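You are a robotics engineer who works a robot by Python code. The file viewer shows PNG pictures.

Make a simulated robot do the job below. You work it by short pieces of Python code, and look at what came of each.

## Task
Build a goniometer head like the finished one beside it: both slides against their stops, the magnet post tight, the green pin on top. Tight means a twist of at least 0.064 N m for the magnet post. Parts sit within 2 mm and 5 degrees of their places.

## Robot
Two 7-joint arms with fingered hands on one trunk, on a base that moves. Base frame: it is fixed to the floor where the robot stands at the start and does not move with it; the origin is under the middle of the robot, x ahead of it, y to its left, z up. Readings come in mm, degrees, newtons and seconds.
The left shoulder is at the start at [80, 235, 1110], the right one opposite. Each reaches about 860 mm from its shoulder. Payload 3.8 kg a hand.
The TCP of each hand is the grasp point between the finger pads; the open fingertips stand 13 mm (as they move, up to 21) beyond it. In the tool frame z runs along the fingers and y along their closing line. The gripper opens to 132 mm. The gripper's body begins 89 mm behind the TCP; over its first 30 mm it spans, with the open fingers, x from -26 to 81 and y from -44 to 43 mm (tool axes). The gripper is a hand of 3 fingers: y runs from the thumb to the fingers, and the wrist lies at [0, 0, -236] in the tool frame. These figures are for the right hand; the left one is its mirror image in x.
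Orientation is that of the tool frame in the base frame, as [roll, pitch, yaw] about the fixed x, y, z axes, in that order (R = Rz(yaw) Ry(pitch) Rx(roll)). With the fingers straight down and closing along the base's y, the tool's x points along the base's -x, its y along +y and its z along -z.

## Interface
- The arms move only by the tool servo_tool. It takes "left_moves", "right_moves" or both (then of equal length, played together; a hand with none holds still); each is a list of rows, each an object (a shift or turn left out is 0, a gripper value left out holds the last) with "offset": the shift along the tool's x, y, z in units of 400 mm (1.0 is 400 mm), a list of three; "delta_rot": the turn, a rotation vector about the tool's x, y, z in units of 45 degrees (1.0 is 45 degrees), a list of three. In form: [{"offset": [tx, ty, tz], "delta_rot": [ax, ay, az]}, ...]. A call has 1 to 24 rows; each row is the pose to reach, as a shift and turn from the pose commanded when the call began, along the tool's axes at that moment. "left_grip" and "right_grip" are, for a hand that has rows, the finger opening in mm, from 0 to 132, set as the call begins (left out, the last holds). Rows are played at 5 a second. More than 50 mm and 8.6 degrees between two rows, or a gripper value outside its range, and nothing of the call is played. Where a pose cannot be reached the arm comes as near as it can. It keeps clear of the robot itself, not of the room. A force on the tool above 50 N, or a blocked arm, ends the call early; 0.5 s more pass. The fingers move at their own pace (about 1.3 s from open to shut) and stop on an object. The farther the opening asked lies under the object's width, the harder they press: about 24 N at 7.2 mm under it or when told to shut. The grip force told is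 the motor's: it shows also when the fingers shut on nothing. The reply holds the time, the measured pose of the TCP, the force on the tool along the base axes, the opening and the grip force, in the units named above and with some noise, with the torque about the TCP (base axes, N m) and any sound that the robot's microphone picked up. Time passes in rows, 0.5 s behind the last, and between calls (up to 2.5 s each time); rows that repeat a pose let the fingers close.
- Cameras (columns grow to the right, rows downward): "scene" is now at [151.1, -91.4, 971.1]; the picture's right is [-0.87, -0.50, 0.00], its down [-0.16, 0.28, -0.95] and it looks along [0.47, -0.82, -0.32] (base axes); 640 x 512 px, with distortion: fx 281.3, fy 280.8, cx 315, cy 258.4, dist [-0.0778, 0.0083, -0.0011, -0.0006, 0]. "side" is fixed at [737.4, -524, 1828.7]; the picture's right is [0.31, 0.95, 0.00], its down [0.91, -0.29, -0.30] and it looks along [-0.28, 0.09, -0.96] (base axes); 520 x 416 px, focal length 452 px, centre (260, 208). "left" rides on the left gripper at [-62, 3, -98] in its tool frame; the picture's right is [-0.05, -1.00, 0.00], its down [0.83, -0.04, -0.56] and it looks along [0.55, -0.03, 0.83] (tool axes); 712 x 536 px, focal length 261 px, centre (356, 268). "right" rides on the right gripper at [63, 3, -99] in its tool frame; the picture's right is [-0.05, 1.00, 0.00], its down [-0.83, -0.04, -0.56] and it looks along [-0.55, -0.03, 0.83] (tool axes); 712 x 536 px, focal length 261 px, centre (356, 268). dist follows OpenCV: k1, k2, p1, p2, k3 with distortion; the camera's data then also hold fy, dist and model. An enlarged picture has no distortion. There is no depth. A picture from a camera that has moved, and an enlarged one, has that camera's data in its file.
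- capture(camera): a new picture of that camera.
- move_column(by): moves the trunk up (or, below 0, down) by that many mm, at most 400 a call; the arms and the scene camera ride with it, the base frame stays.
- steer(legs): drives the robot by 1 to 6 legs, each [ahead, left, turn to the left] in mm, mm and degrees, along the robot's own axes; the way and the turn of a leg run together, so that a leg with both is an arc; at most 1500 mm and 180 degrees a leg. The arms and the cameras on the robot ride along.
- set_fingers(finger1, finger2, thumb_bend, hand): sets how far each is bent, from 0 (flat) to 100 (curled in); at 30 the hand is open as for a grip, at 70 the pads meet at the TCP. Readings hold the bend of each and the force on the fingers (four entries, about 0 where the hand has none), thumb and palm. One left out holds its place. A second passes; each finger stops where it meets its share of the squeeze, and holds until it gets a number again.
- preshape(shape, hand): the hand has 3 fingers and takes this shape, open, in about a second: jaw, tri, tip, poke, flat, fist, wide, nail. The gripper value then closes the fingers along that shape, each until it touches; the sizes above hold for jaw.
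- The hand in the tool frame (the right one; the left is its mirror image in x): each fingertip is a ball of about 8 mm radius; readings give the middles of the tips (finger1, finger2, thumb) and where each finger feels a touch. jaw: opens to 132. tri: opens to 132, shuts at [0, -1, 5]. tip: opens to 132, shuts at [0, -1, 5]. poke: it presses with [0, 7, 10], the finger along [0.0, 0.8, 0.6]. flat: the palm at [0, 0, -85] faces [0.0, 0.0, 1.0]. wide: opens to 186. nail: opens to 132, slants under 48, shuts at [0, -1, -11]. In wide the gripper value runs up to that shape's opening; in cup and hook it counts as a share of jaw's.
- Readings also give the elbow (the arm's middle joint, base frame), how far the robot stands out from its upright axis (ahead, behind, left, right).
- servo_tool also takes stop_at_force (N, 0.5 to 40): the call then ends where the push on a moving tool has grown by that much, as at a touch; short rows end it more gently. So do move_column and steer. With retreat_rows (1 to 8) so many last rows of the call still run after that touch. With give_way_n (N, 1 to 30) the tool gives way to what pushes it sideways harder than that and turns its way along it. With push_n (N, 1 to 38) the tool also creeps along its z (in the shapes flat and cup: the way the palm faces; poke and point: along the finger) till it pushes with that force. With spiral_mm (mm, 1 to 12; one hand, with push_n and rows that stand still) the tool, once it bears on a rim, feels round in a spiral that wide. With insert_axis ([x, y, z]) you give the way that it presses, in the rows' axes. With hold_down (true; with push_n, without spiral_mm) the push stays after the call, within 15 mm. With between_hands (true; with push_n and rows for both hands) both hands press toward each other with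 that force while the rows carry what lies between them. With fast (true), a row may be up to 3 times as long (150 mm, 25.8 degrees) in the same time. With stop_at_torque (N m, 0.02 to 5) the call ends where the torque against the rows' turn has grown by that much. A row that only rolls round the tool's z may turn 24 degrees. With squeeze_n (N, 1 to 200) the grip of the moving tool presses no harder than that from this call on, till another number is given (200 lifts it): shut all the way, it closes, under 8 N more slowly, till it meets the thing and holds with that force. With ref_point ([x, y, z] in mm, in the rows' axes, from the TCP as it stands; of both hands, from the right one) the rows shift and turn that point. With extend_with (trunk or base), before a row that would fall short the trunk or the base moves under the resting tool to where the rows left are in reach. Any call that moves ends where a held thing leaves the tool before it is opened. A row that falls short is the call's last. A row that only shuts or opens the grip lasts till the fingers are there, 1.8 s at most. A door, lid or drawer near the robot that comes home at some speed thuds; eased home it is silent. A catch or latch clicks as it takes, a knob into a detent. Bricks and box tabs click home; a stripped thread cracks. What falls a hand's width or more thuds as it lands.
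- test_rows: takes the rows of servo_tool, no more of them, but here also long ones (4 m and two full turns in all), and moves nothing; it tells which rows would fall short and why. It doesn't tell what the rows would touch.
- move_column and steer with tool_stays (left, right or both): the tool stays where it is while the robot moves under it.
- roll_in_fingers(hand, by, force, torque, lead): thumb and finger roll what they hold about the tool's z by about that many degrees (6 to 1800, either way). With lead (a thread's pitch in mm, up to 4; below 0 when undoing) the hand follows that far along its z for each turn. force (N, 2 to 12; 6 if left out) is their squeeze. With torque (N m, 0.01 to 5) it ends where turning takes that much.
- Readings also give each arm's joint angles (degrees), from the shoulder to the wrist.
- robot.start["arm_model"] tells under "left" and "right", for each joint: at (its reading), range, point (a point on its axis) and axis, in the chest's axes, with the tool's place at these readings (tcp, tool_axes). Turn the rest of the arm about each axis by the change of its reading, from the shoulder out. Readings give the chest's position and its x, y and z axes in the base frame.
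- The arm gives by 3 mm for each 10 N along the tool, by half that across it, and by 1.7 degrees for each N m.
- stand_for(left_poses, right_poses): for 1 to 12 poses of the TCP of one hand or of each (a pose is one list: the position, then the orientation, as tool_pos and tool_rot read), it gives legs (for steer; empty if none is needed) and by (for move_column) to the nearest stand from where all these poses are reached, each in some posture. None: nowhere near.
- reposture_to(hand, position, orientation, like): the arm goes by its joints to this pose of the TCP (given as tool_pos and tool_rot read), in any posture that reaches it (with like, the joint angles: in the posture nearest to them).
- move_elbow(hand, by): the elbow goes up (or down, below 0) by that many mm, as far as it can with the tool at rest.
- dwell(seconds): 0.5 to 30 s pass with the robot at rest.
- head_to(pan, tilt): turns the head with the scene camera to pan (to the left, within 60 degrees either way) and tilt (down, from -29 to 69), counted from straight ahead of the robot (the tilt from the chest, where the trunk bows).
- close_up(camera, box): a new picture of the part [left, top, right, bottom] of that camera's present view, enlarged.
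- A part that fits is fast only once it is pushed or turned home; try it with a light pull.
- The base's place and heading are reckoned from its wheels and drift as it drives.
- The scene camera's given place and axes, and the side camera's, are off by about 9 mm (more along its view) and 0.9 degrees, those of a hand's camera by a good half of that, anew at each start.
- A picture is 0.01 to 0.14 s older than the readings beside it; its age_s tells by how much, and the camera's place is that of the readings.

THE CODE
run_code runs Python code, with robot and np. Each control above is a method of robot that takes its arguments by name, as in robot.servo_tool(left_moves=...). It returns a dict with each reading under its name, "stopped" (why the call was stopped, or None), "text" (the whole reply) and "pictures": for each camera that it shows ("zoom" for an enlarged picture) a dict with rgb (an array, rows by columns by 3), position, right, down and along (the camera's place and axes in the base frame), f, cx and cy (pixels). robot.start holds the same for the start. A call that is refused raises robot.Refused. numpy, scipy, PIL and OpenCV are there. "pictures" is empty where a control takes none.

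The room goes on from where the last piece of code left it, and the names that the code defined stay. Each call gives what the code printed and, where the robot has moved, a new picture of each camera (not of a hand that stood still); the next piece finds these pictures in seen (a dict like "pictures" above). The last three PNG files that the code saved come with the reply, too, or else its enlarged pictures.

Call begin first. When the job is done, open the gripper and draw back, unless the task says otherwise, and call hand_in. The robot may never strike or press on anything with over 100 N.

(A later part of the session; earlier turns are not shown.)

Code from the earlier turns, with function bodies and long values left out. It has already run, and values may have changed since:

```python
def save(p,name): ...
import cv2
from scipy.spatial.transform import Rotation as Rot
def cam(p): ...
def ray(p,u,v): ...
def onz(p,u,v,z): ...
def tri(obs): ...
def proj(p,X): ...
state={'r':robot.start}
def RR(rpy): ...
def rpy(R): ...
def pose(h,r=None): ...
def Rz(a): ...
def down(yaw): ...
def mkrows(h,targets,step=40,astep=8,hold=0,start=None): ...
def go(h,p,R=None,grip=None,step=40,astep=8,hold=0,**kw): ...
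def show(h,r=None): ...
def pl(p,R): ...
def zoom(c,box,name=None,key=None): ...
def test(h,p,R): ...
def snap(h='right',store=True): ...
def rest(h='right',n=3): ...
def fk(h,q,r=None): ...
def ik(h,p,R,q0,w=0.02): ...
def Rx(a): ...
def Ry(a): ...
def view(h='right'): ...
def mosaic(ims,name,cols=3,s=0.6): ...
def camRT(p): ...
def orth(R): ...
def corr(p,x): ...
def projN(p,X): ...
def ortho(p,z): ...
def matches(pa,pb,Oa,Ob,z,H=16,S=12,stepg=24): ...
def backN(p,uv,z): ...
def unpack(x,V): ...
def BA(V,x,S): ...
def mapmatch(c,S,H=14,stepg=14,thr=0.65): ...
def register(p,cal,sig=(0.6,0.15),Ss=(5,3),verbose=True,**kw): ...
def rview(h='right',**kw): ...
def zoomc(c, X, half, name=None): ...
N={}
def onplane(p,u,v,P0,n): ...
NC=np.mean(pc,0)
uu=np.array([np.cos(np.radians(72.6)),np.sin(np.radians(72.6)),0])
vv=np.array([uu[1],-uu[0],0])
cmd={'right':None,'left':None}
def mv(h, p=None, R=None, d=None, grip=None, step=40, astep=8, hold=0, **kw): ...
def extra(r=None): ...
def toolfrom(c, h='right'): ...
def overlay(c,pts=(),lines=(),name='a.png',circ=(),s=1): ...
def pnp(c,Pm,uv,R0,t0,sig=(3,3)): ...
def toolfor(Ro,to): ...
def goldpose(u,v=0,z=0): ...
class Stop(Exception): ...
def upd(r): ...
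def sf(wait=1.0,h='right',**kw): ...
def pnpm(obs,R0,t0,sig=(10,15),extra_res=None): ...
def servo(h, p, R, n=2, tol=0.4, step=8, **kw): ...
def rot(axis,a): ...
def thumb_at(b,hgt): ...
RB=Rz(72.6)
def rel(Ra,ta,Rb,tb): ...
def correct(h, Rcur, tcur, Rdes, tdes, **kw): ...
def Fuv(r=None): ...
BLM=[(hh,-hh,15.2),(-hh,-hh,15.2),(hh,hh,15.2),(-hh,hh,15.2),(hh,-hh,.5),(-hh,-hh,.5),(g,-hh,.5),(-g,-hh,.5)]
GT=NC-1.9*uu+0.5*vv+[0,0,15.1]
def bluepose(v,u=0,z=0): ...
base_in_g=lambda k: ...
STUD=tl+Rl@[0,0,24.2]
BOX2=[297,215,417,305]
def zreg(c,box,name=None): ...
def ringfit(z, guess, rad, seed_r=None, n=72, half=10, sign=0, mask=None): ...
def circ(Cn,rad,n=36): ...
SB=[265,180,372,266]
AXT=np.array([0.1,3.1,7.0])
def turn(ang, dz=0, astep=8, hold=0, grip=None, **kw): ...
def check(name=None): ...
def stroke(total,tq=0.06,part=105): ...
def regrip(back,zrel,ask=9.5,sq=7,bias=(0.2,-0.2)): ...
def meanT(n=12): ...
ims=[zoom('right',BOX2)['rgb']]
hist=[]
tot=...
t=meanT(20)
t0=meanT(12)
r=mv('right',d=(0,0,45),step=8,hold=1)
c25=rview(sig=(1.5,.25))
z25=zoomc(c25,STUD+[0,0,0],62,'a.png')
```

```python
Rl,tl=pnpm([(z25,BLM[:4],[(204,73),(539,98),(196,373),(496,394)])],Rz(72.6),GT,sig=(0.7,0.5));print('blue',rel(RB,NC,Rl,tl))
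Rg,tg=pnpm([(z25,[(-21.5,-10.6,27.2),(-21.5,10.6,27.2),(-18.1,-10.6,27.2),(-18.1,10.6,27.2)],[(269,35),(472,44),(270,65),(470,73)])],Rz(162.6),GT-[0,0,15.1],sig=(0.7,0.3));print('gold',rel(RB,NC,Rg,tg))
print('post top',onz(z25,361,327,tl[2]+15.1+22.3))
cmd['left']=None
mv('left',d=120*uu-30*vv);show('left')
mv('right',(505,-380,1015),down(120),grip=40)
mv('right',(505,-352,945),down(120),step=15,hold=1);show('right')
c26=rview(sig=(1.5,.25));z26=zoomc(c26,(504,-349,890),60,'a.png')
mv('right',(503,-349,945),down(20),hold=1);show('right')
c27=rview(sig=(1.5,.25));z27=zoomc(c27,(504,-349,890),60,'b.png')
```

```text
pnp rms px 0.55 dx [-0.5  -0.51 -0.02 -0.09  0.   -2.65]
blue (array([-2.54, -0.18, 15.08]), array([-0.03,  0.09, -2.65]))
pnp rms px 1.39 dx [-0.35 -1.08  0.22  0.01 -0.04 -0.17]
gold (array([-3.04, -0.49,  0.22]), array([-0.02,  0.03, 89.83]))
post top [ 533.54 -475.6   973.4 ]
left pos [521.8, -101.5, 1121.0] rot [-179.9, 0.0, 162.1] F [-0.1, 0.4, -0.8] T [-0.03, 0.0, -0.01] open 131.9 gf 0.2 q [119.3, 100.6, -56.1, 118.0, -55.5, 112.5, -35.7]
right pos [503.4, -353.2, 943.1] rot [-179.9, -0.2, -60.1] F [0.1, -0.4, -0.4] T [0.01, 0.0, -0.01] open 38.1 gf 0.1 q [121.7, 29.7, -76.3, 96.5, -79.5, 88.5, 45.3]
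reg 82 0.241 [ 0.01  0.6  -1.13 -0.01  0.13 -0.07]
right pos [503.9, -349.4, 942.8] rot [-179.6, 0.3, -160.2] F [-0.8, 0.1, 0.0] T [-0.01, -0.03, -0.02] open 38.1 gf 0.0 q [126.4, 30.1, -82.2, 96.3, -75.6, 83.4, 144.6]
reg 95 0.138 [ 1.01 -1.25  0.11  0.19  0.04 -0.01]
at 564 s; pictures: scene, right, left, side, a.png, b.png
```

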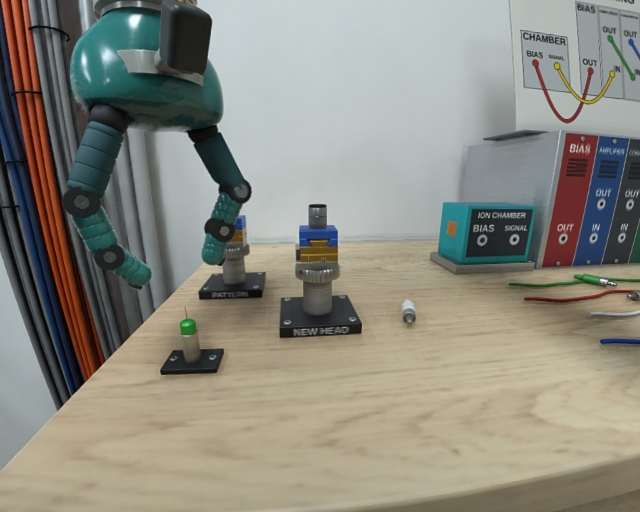

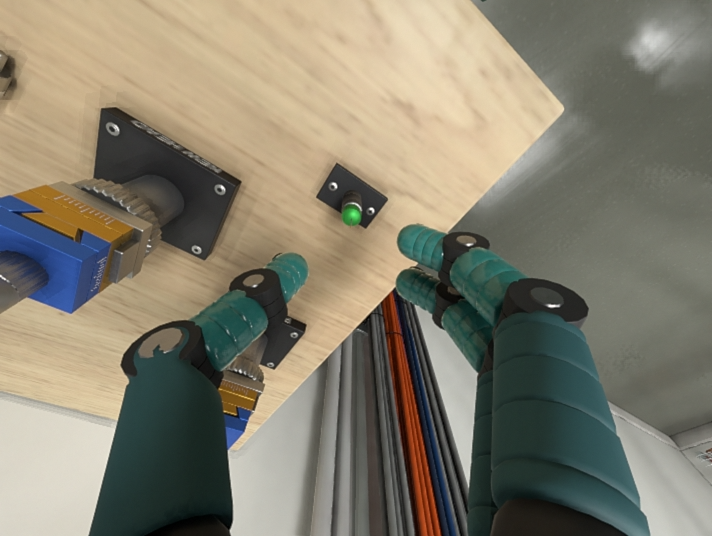

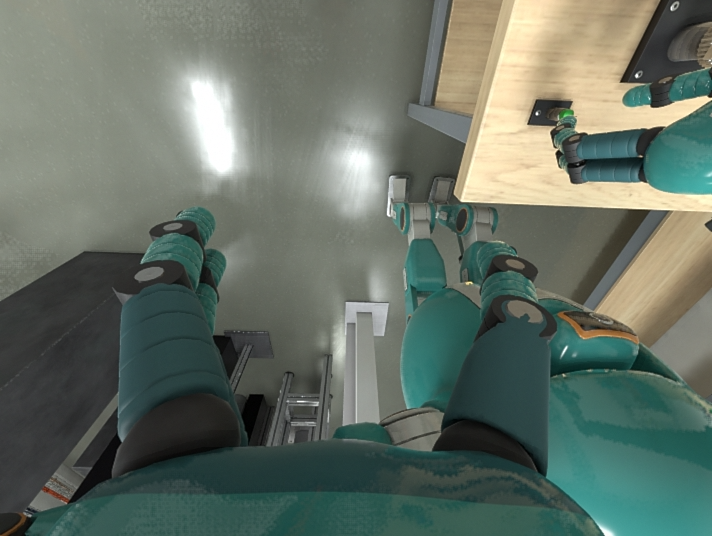

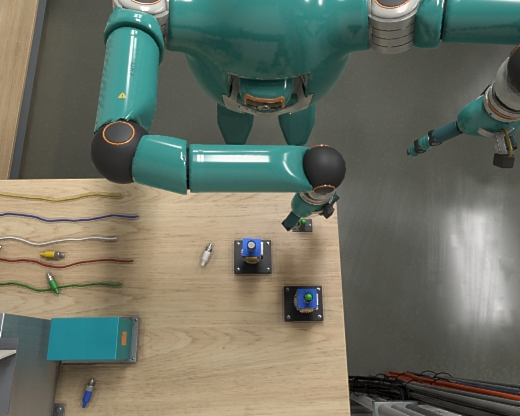

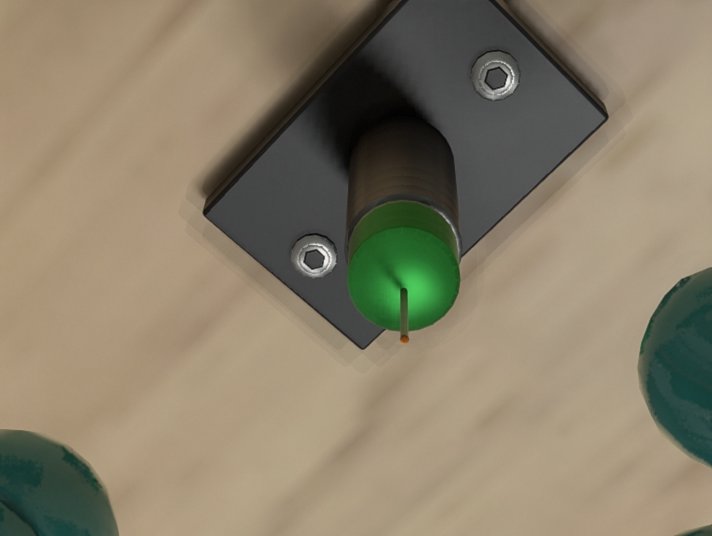

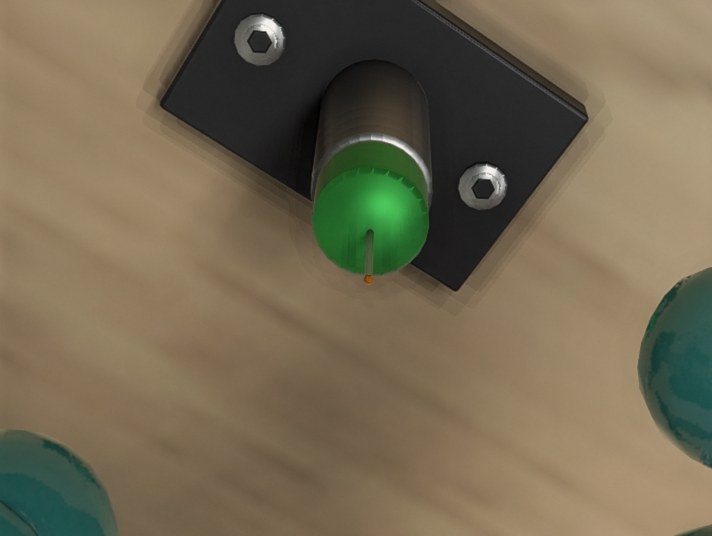

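```python
for n,a,b in [('crystal',(405,339),(369,279)),('needle foot',(404,290),(370,232)),('cap shoulder',(404,279),(370,222))]:
    X,e=tri([(z26,*a),(z27,*b)]);N[n]=X;print(n,X,e)
print('cap dia',np.linalg.norm(onz(z27,312,222,N['cap shoulder'][2])-onz(z27,429,222,N['cap shoulder'][2])))
for zz in (878,880,882,884): print(zz,np.linalg.norm(onz(z27,374,139,zz)[:2]-N['needle foot'][:2]),np.linalg.norm(onz(z26,403,202,zz)[:2]-N['needle foot'][:2]))
mv('right',(505,-352,1030),down(72.6),step=20,grip=90,squeeze_n=200)
def pushface(face_pt,dirn,yaw):
    R=down(yaw);f=np.array(state['r']['right_fingertips'][:2]).mean(0)
    p=face_pt-dirn*(8+4)-R@f
    mv('right',(p[0],p[1],1030),R,hold=1)
    mv('right',p+[0,0,25],R,step=15,hold=1,stop_at_force=3)
    servo('right',p+[0,0,25],R,n=1,tol=0.7)
    r=mv('right',d=(0,0,-25),step=5,hold=1,stop_at_force=3)
    if r['stopped']: raise Stop('touched on the way down')
    r=mv('right',d=8*dirn,step=0.5,hold=1,stop_at_force=4);print(Fuv(),r['right_finger forces']);extra()
    r=mv('right',d=0.6*dirn,step=0.3,hold=3);print(Fuv(),r['right_finger forces'])
    zoom('scene',[265,190,372,276],'a.png' if yaw<100 else 'b.png')
    mv('right',d=-5*dirn,step=2.5)
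    mv('right',(cmd['right'][0][0],cmd['right'][0][1],1030),step=15)
pushface(GT-18*vv+[0,0,11],vv,72.6)
pushface(NC-19.7*uu+0.5*vv+[0,0,7.5],uu,162.6)
mv('right',STUD+[0,0,45],down(162.6),grip=50,hold=3)
c28=rview(sig=(1.5,.25));z28=zoomc(c28,STUD+[0,0,-12],66,'c.png')
```

```text
crystal [ 498.91 -349.42  902.8 ] [0.3, 0.3]
needle foot [ 498.93 -349.48  891.75] [0.29, 0.29]
cap shoulder [ 498.94 -349.53  889.19] [0.3, 0.3]
cap dia 11.910884289009186
878 4.463760441037332 4.275121718906106
880 5.188049563720496 5.077305997605905
882 5.912621607518789 5.8799602704609315
884 6.637383917568922 6.682915193093836
err [ 1.67 -2.31 -0.08] [-0.07  0.16 -0.16]
err [-0.67 -0.14 -0.03] [-0.07  0.16 -0.15]
STOPPED: stopped in row 18 (right hand): the force on the tool changed by as much as was asked; the commanded pose now lies on the row's line, as far along as the tool got
[-0.28 -3.58 -0.8 ] [1.7, 1.5, 0.1, 0.1, 0.1, 0.1]
  > right joints allow a turn about the tool's z of: [100.0, -240.0]
  > stops so far: 1
  > stopped in row 18 (right hand): the force on the tool changed by as much as was asked; the commanded pose now lies on the row's line, as far along as the tool got
[ 0.08 -4.43 -0.7 ] [2.4, 1.8, 0.0, 0.0, 0.1, 0.0]
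err [-0.05 -1.07 -1.52] [ 0.   -0.06 -0.19]
err [-0.59  0.3   0.51] [-0.   -0.06 -0.18]
STOPPED: stopped in row 18 (right hand): the force on the tool changed by as much as was asked; the commanded pose now lies on the row's line, as far along as the tool got
[-3.94 -0.55 -0.3 ] [1.8, 1.7, 0.1, 0.0, 0.0, 0.0]
  > right joints allow a turn about the tool's z of: [180.0, -160.0]
  > stops so far: 1
  > stopped in row 18 (right hand): the force on the tool changed by as much as was asked; the commanded pose now lies on the row's line, as far along as the tool got
[-4.1  -0.39  0.5 ] [2.0, 2.1, 0.0, 0.1, 0.0, 0.0]
reg 189 0.072 [-0.69  0.01  0.43 -0.07  0.04 -0.12]
at 601 s; pictures: scene, right, side, a.png, b.png, c.png
```

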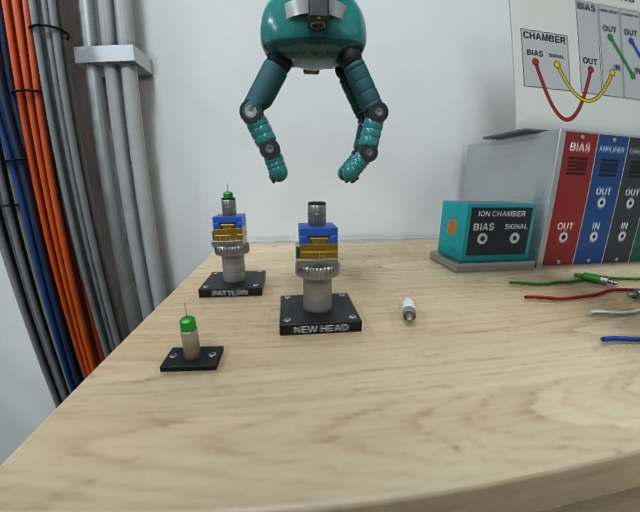

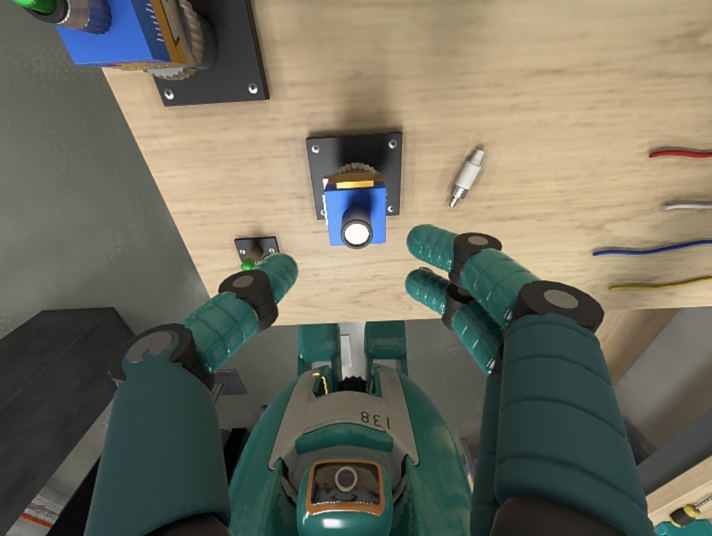

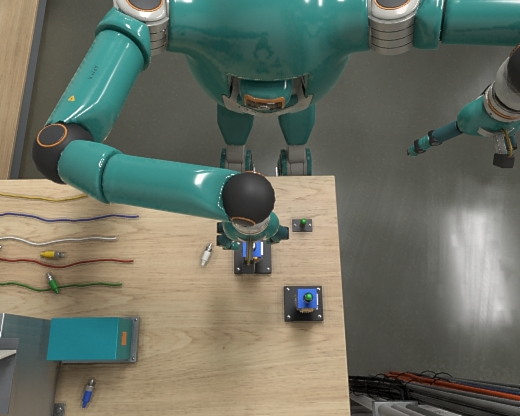

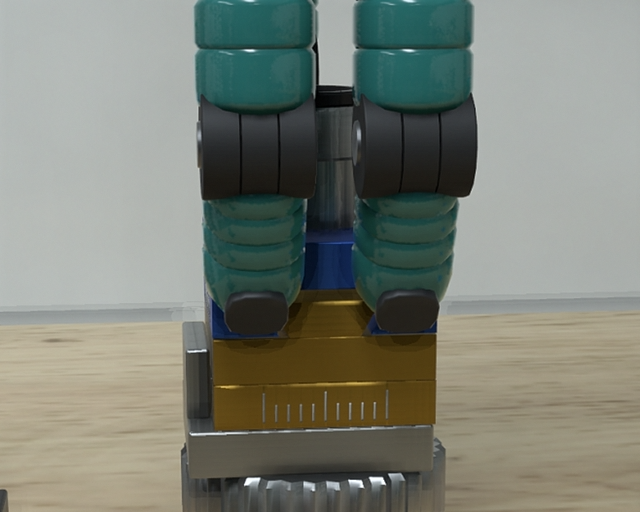

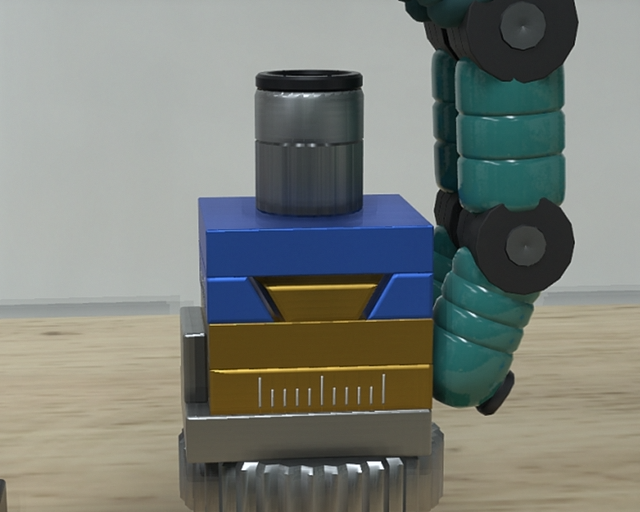

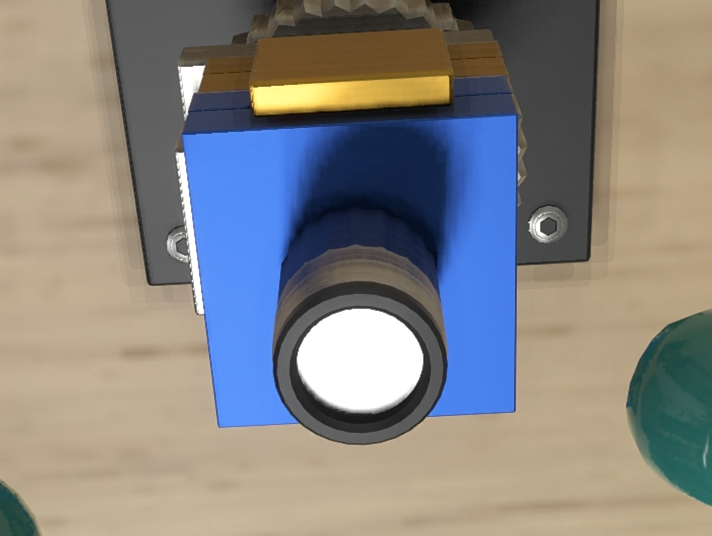

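```python
Rl,tl=pnpm([(z28,BLM[:4],[(183,134),(517,114),(218,427),(515,411)])],Rz(72.6),GT,sig=(0.7,0.5));print('blue',rel(RB,NC,Rl,tl))
SOCK=onz(z28,360,366,tl[2]+15.1+22.3);print('socket',SOCK,tl)
PIN=np.array([498.93,-349.5,882.0]);Rp=down(162.6)
gp=PIN+[0,0,5.5+5]-Rp@[0,3.4,0]
mv('right',d=(0,0,15))
mv('right',(gp[0],gp[1],1020),Rp,grip=26,hold=1)
mv('right',gp+[0,0,35],Rp,step=15,hold=1)
c=servo('right',gp+[0,0,35],Rp,n=2,tol=0.5)
r=mv('right',d=(0,0,-33),step=5,hold=1,stop_at_force=2)
c29=servo('right',gp,Rp,n=3,tol=0.4,stop_at_force=2)
r=mv('right',d=(0,0,0),grip=13,hold=5,squeeze_n=4);print(r['right_fingertips'],r['right_finger forces'])
c29=rview(sig=(1.5,.25));pt,Rt=toolfrom(c29);z29=zreg(c29,BOX2)
overlay(z29,pts=[N['crystal'],N['needle foot']],circ=[(pt+Rt@np.array(t),8) for t in r['right_fingertips']],name='a.png')
PBX=[135,280,242,366]
zoom('scene',PBX,'b.png');
```

```text
pnp rms px 0.46 dx [ 0.22 -0.11 -0.21  0.15 -0.02  0.19]
blue (array([-1.94, -0.74, 14.89]), array([ 0.03, -0.15,  0.19]))
socket [ 534.13 -475.28  973.21] [ 533.73 -475.1   935.81]
err [ 0.29 -2.54 -0.6 ] [ 0.04  0.01 -0.15]
err [-0.09  0.81 -0.91] [ 0.07  0.06 -0.15]
err [-0.43 -0.2   0.14] [0.05 0.03 0.34]
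err [-0.05  0.52 -2.12] [-0.11 -0.18  0.43]
err [ 0.47 -0.95 -0.17] [-0.07 -0.15 -0.09]
err [-0.99  1.05 -0.3 ] [ 0.08  0.34 -0.07]
err [-0.04  0.4   0.75] [-0.07 -0.13 -0.09]
[[11.5, 14.3, 5.2], [-11.8, 13.3, 5.2], [-0.4, -15.1, 4.1]] [0.0, 0.1, 0.1, 0.0, 0.0, 0.1]
reg 50 0.117 [-0.27 -0.53  0.15 -0.1  -0.06  0.  ]
at 615 s; pictures: scene, right, side, a.png, b.png
```

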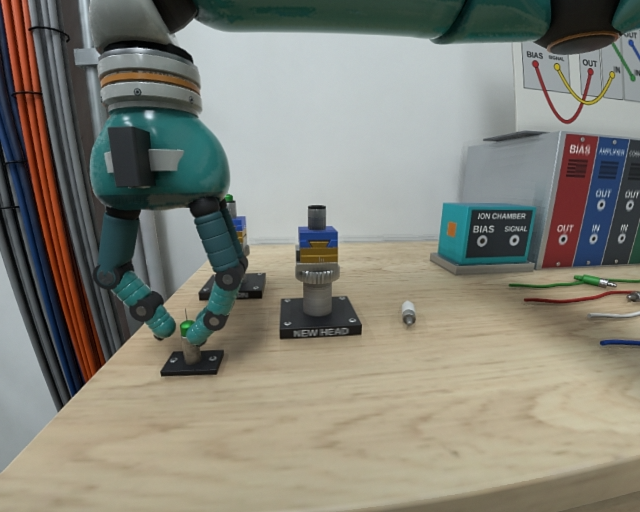

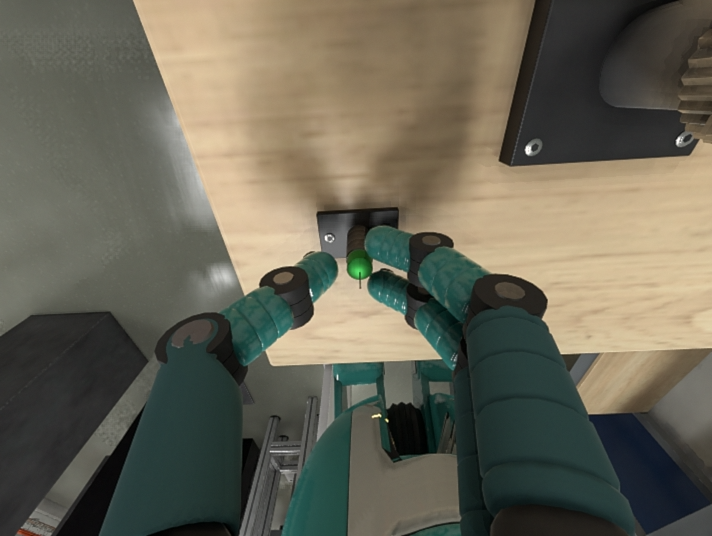

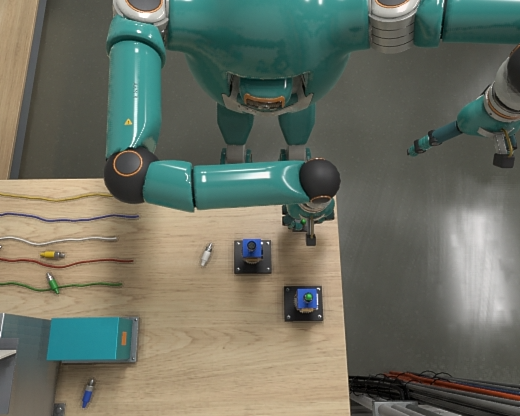

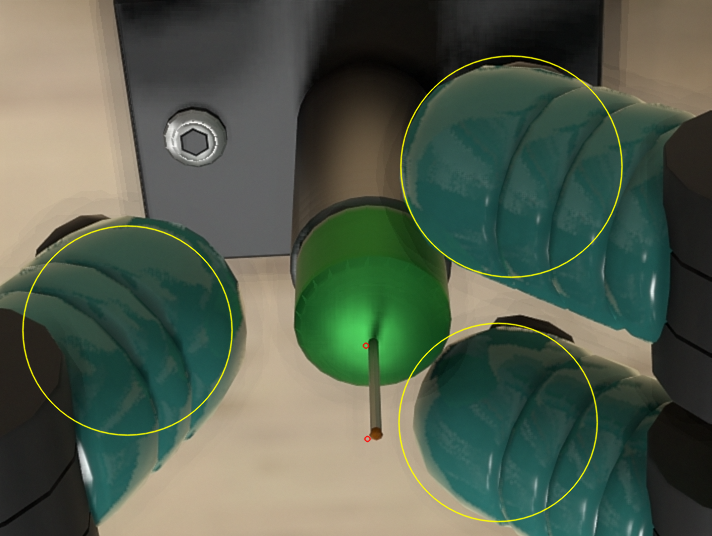

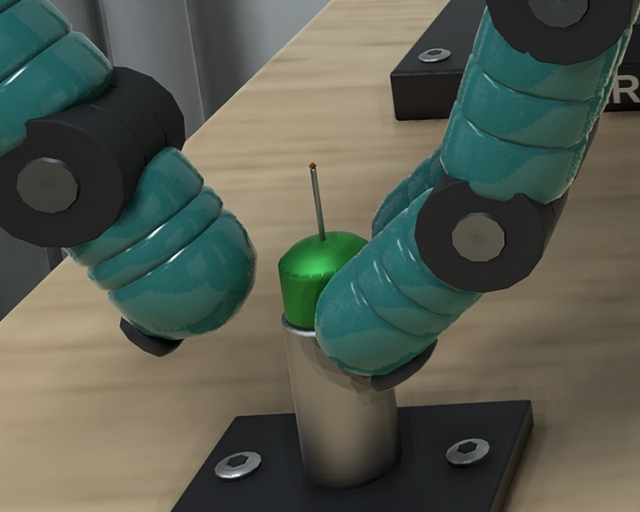

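```python
nf=Rt.T@(onz(z29,373,342,891.75)-pt);print('needle foot in tool',nf)
e=np.array([nf[0]+0.2,nf[1]-3.4,0]);dz=(gp[2]-pt[2]);print(e,dz)
mv('right',d=Rt@e+[0,0,dz],hold=2)
r=mv('right',d=(0,0,0),grip=8.5,hold=5);print(r['right_fingertips'],r['right_finger forces'],r['right_opening'])
r=mv('right',d=(0,0,0),grip=3.0,hold=9,squeeze_n=4);print(r['right_fingertips'],r['right_finger forces'],r['right_opening'],r['right_finger_force'],Fuv())
c30=rview(sig=(1.5,.25));pt30,Rt30=toolfrom(c30);z30=zreg(c30,BOX2);print(pt30-gp)
ims=[z30['rgb'],cv2.resize(zoom('scene',PBX)['rgb'],(712,536))]
r=mv('right',d=(0,0,5),step=0.7,hold=2);print(r['right_fingertips'],r['right_finger forces'],r['right_opening'],Fuv());extra()
c31=rview(sig=(1.5,.25));z31=zreg(c31,BOX2)
ims+=[z31['rgb'],cv2.resize(zoom('scene',PBX)['rgb'],(712,536))]
mosaic(ims,'a.png',2,1)
```

```text
needle foot in tool [0.1  3.69 0.19]
[0.3  0.29 0.  ] 0.5582213842931196
[[11.8, 12.2, 5.5], [-12.2, 12.2, 5.9], [-0.3, -12.4, 4.7]] [0.1, 0.1, 0.1, 0.0, 0.0, 0.0] 7.5
[[12.5, 10.2, 3.5], [-11.7, 8.5, 3.7], [0.3, -10.1, 3.2]] [0.9, 0.7, 0.0, 0.0, 1.3, 0.0] 7.4 4.6 [ 0.01  1.04 -0.2 ]
reg 48 0.111 [-0.78  1.58 -1.11 -0.09  0.07 -0.02]
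[ 0.1  -0.16  0.41]
[[12.5, 10.2, 3.5], [-11.7, 8.5, 3.7], [0.3, -10.1, 3.2]] [1.0, 0.7, 0.0, 0.1, 1.2, 0.0] 7.2 [-0.19  0.06 -1.1 ]
  > right joints allow a turn about the tool's z of: [170.0, -170.0]
  > stops so far: 1
reg 54 0.096 [-0.75  0.18 -0.43 -0.08  0.01 -0.06]
at 623 s; pictures: scene, right, side, a.png
```

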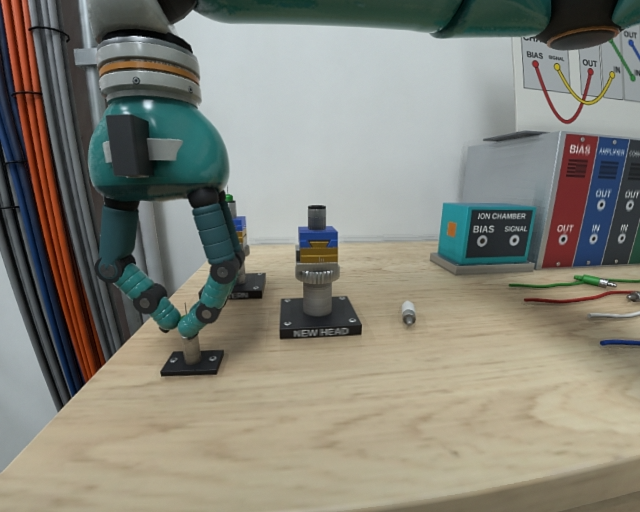

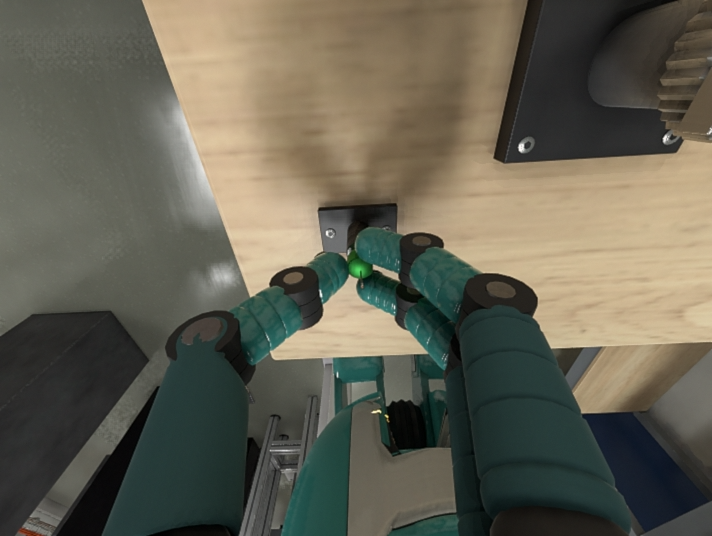

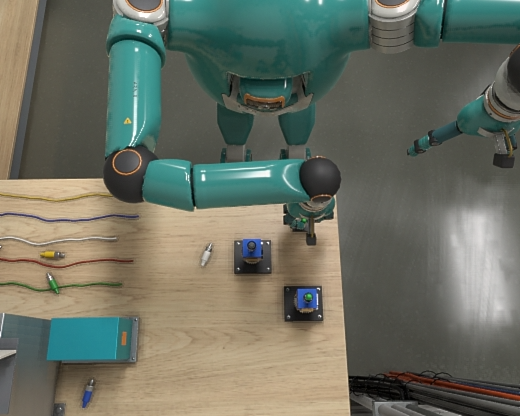

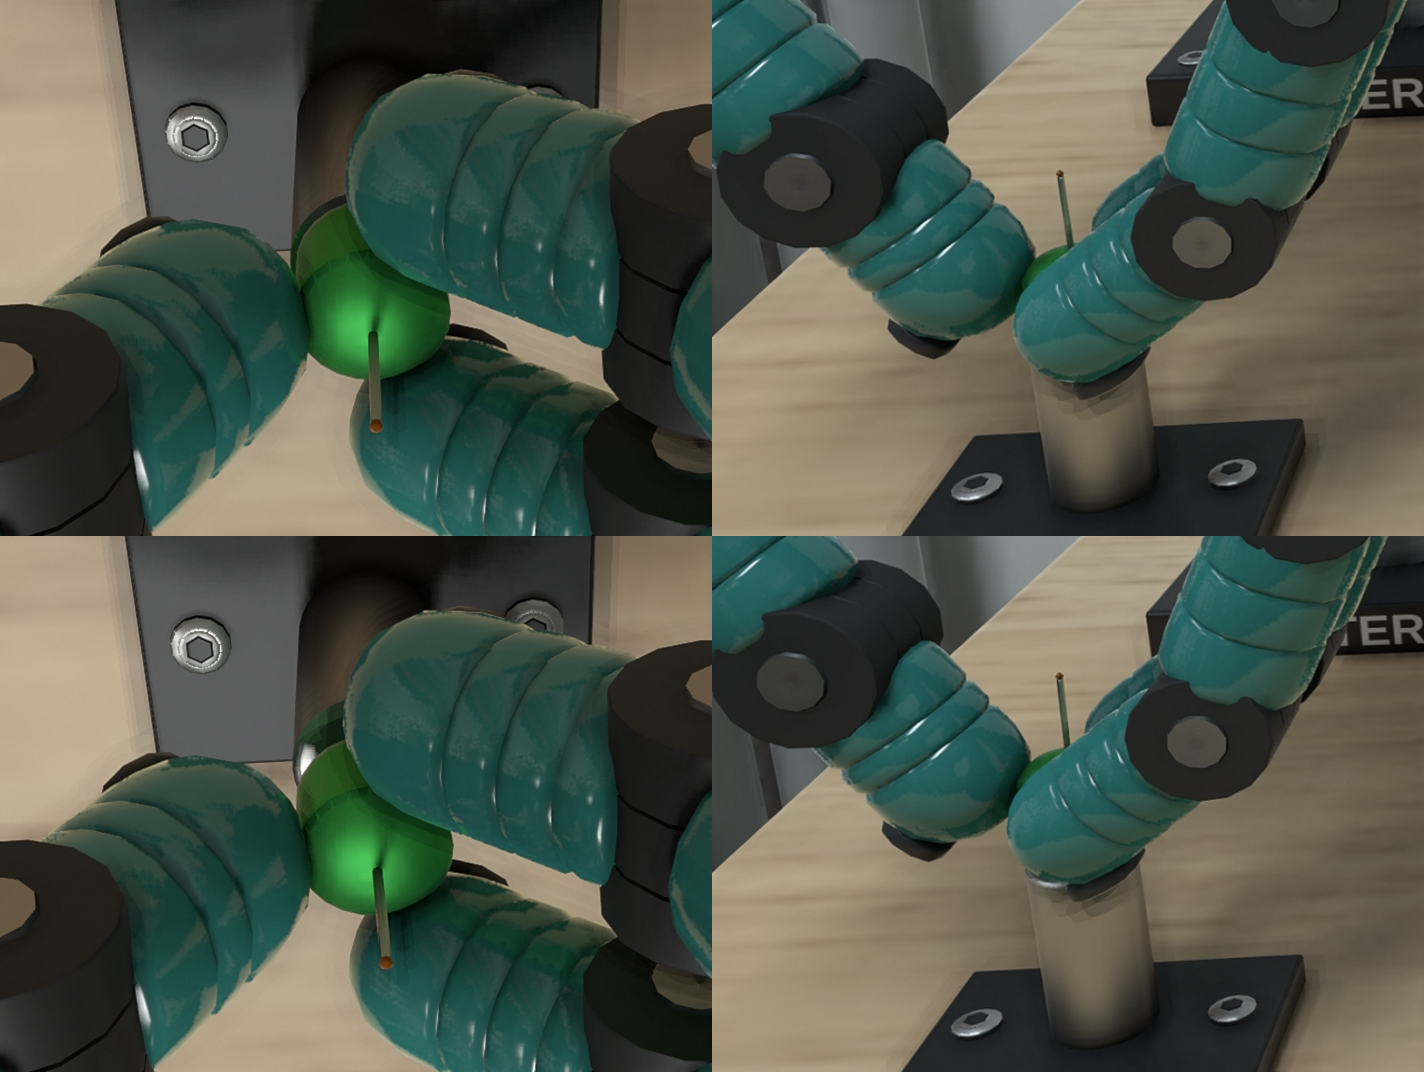

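```python
def pinpx(z):
    f=z['rgb'].astype(int);m=(f[...,0]>f[...,1]+35)&(f[...,0]>f[...,2]+70)&(f[...,0]>110);m[:380]=0;m[:,:330]=0;m[:,430:]=0
    ys,xs=np.nonzero(m);return (round(xs.mean(),1),round(ys.mean(),1),len(xs)) if len(xs) else None
print(pinpx(z30),pinpx(z31))
for k in range(2):
    p0,R0=cmd['right']
    tg=[(p0+np.array(d),R0) for d in [(0,0,3),(2,0,5),(0,2,3),(-2,0,5),(0,-2,3),(0,0,0)]*3]
    r=upd(robot.servo_tool(right_moves=mkrows('right',tg,start=cmd['right'],hold=2)))
    print(r['right_fingertips'],r['right_finger forces'],r['right_finger_force'])
    z=zoom('right',BOX2,'a.png');print(pinpx(z))
```

```text
(np.float64(373.0), np.float64(429.2), 5) (np.float64(383.4), np.float64(429.8), 13)
[[12.5, 10.2, 3.5], [-11.7, 8.5, 3.7], [0.3, -10.1, 3.2]] [1.1, 0.7, 0.0, 0.0, 1.1, 0.1] 4.3
(np.float64(383.6), np.float64(430.2), 9)
[[12.5, 10.2, 3.5], [-11.7, 8.5, 3.7], [0.3, -10.1, 3.2]] [1.0, 0.7, 0.0, 0.0, 1.2, 0.1] 4.0
(np.float64(384.1), np.float64(429.5), 15)
at 632 s; pictures: scene, side, a.png
```

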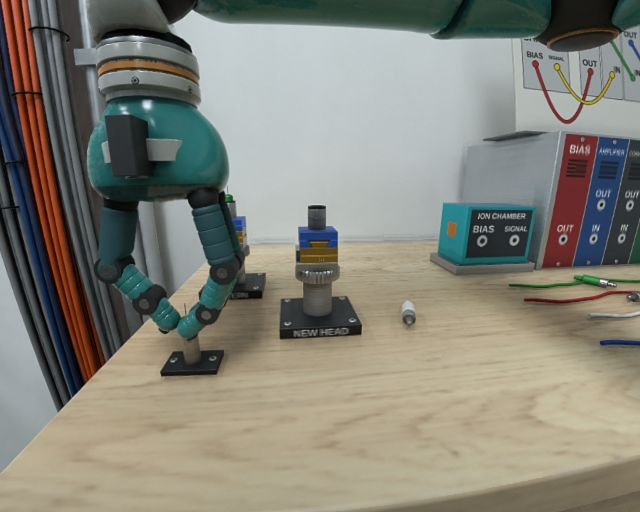

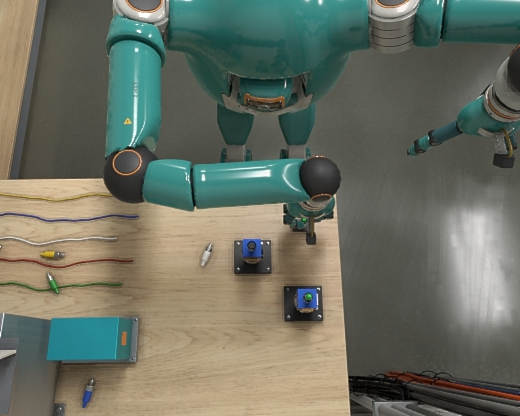

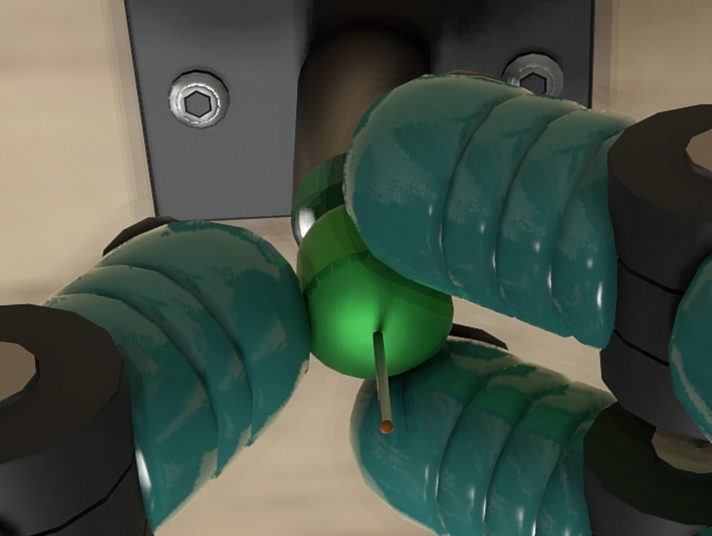

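```python
pt,Rt=toolfrom(c31);dzl=pt[2]-pt30[2]
foot=Rt.T@(onz(z31,377,333,891.75+dzl)-pt);cr=Rt.T@(onz(z31,386,427,902.8+dzl)-pt)
f0=Rt30.T@(onz(z30,373,333,891.75)-pt30);c0=Rt30.T@(onz(z30,376,426,902.8)-pt30)
axp=(foot-cr)-(f0-c0)+Rt30.T@[0,0,-11.05];axp/=np.linalg.norm(axp);PBP=foot+9.75*axp;print(foot,cr,axp,PBP)
R=down(162.6);R=Rot.align_vectors([[0,0,-1.]],[R@axp])[0].as_matrix()@R
p=SOCK+[0,0,5]-R@PBP;print(p,rpy(R))
p0=cmd['right'][0]
r=mv('right',p0+[0,0,15],step=4);
r=mv('right',p+55*uu*1.4+[0,0,10],R,step=5,hold=1);print(r['right_finger forces'],pinpx(zoom('right',BOX2)))
r=mv('right',p+[0,0,8],R,step=5,hold=1);print(r['right_finger forces'],pinpx(zoom('right',BOX2)))
c32=servo('right',p,R,n=3,tol=0.35,step=2,stop_at_force=2);show('right')
pt,Rt=toolfrom(c32);z32=zreg(c32,BOX2);print(pinpx(z32))
overlay(z32,lines=circ(SOCK,8.0)+circ(pt+Rt@PBP,6),pts=[pt+Rt@foot,pt+Rt@cr],name='a.png')
SB2=[265,160,372,246]
zoom('scene',SB2,'b.png');
```

```text
[0.23 4.01 1.15] [-0.04  4.39 -9.9 ] [ 0.01 -0.03  1.  ] [ 0.32  3.67 10.9 ]
[ 535.13 -471.35  988.97] [178.     0.57 -17.41]
[1.1, 0.7, 0.0, 0.0, 1.2, 0.0] (np.float64(385.0), np.float64(429.1), 27)
[1.0, 0.7, 0.1, 0.0, 1.1, 0.0] (np.float64(385.0), np.float64(429.0), 25)
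err [ 0.41 -2.66 -8.95] [ 0.07  0.25 -0.13]
err [-0.32 -0.33  0.07] [-0.1  -0.21 -0.16]
right pos [536.1, -473.2, 988.3] rot [178.1, 0.7, -17.3] F [0.6, -0.2, -0.5] T [0.01, 0.0, 0.01] open 7.2 gf 3.9 q [118.7, 43.6, -71.1, 93.6, -77.9, 98.0, -13.4]
(np.float64(385.2), np.float64(429.5), 19)
at 644 s; pictures: scene, right, side, a.png, b.png
```

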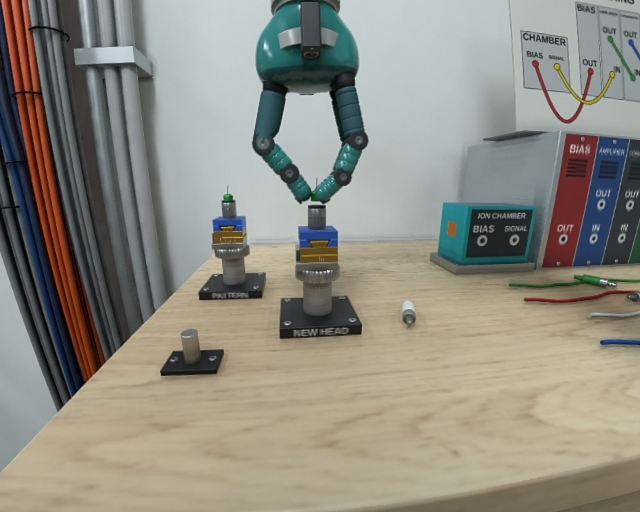

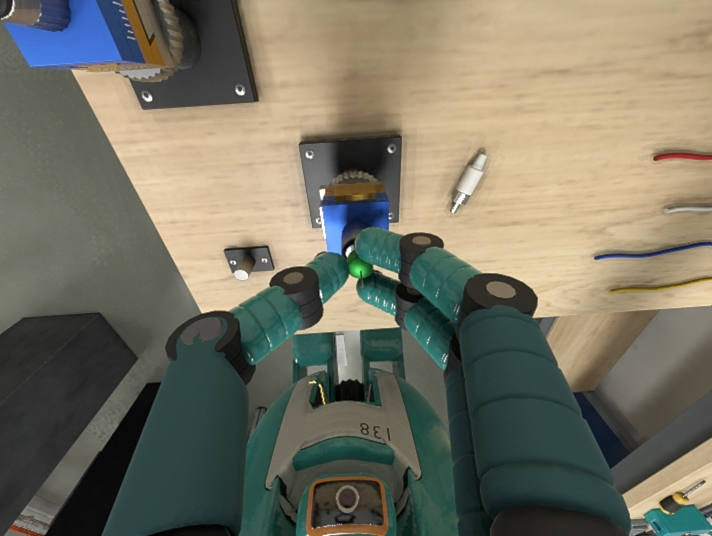

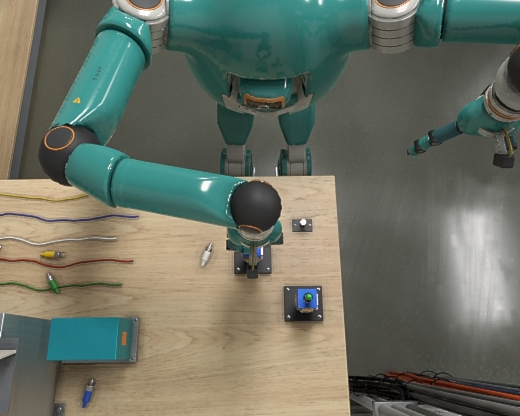

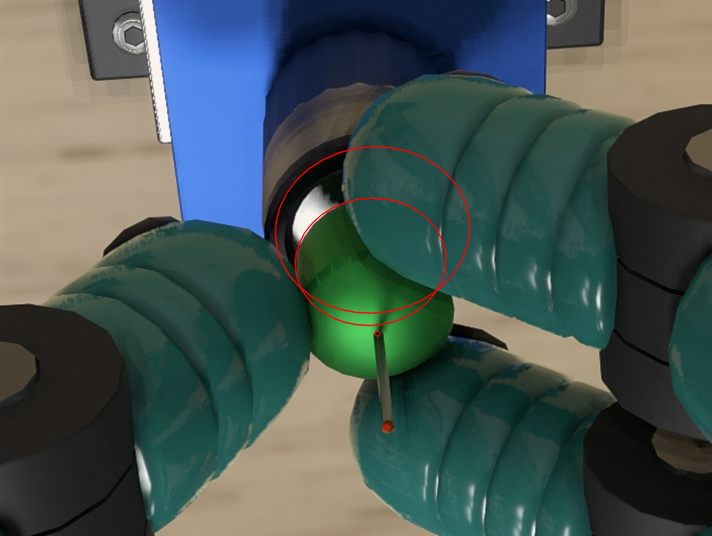

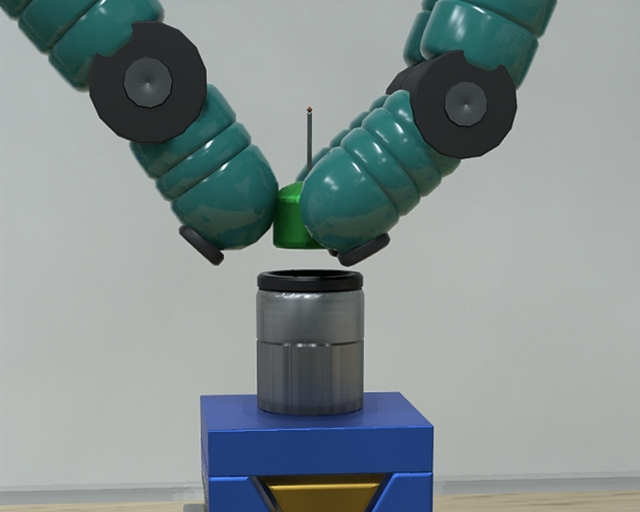

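```python
r=mv('right',d=(0,0,-7.2),step=0.35,hold=1,stop_at_force=1.5);print(Fuv(),r['right_finger forces']);extra()
c33=rview(sig=(1.5,.25));pt,Rt=toolfrom(c33);print('pin bottom vs socket top',RB.T@(pt+Rt@PBP-SOCK),Fuv())
z33=zreg(c33,BOX2,'a.png');print(pinpx(z33))
zoom('scene',SB2,'b.png');
```

```text
STOPPED: stopped in row 11 (right hand): the force on the tool changed by as much as was asked; the commanded pose now lies on the row's line, as far along as the tool got
[ 0.16 -0.16  0.4 ] [1.3, 0.9, 0.0, 0.0, 1.2, 0.0]
  > right joints allow a turn about the tool's z of: [190.0, -160.0]
  > stops so far: 1
  > stopped in row 11 (right hand): the force on the tool changed by as much as was asked; the commanded pose now lies on the row's line, as far along as the tool got
reg 160 0.077 [-1.78  0.56  0.72 -0.03  0.13 -0.03]
pin bottom vs socket top [-0.12 -0.09  2.42] [-0.66 -0.11  0.6 ]
(np.float64(384.3), np.float64(430.1), 19)
at 647 s; pictures: scene, side, a.png, b.png
```

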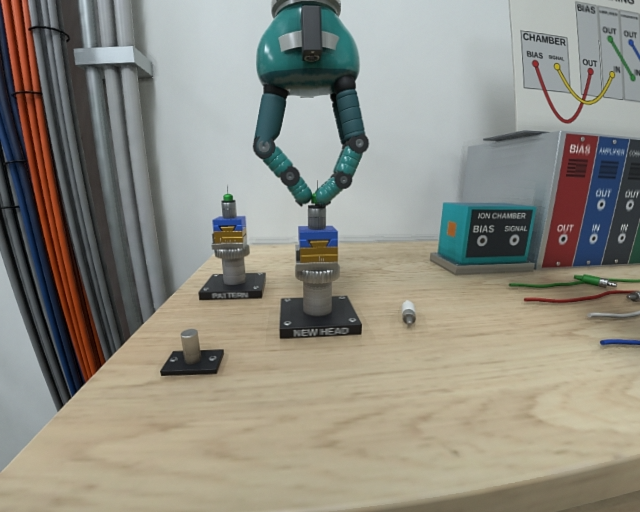

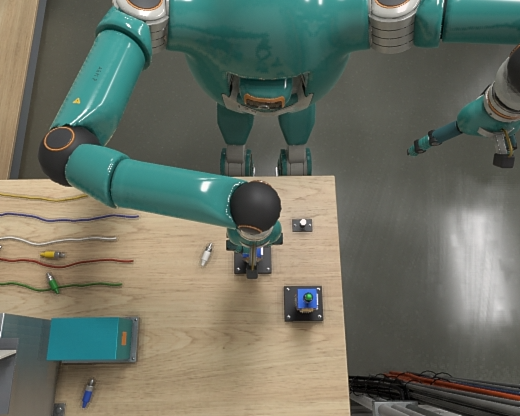

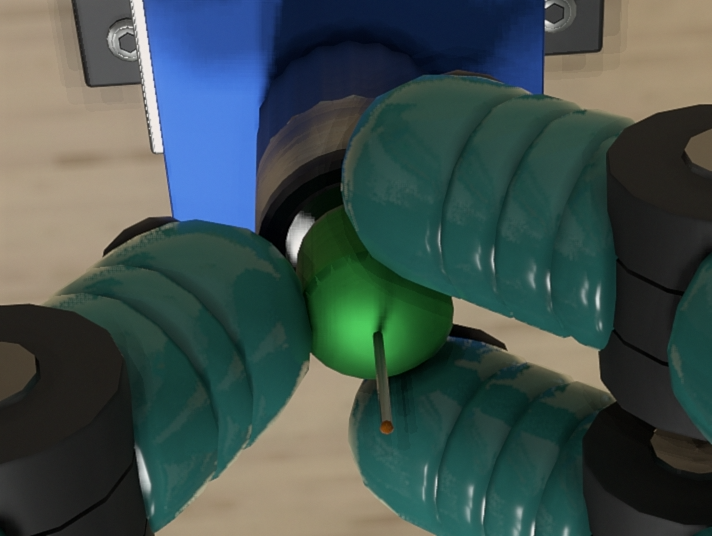

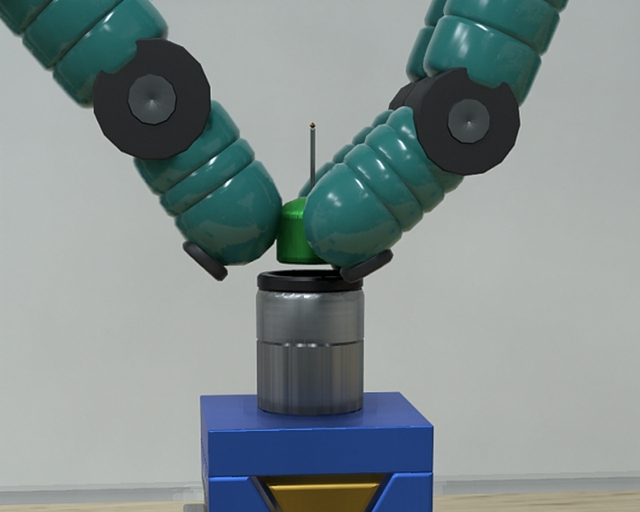

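```python
r=mv('right',d=0.35*uu+[0,0,0.15],hold=3);print(Fuv(),r['right_finger forces'])
def needle_vs_post():
    z=zoom('scene',SB2);im=z['rgb'].astype(int)
    m=(im[...,0]>im[...,1]+25)&(im[...,0]>im[...,2]+45);m[200:]=0;m[:,:280]=0;m[:,345:]=0
    ys,xs=np.nonzero(m)
    dark=im[250:310,240:380].mean(2)<60;row=np.argmax(dark.sum(1));xx=np.nonzero(dark[row])[0]+240
    return z,(xs.mean() if len(xs) else None,(xx.min()+xx.max())/2,xx.max()-xx.min())
z,e=needle_vs_post();print(e);save(z,'a.png')
c=rview(sig=(1.5,.25));pt,Rt=toolfrom(c);print('pin bottom vs socket top',RB.T@(pt+Rt@PBP-SOCK))
overlay(zreg(c,BOX2),lines=circ(SOCK,8.0)+circ(pt+Rt@PBP,6),name='b.png')
```

```text
[-1.05  0.33  0.2 ] [1.3, 0.9, 0.1, 0.0, 1.2, 0.0]
(np.float64(312.0), np.float64(309.5), np.int64(139))
reg 161 0.08 [-1.78  0.59  0.74 -0.02  0.13 -0.02]
pin bottom vs socket top [-0.11 -0.07  2.41]
at 649 s; pictures: scene, side, a.png, b.png
```

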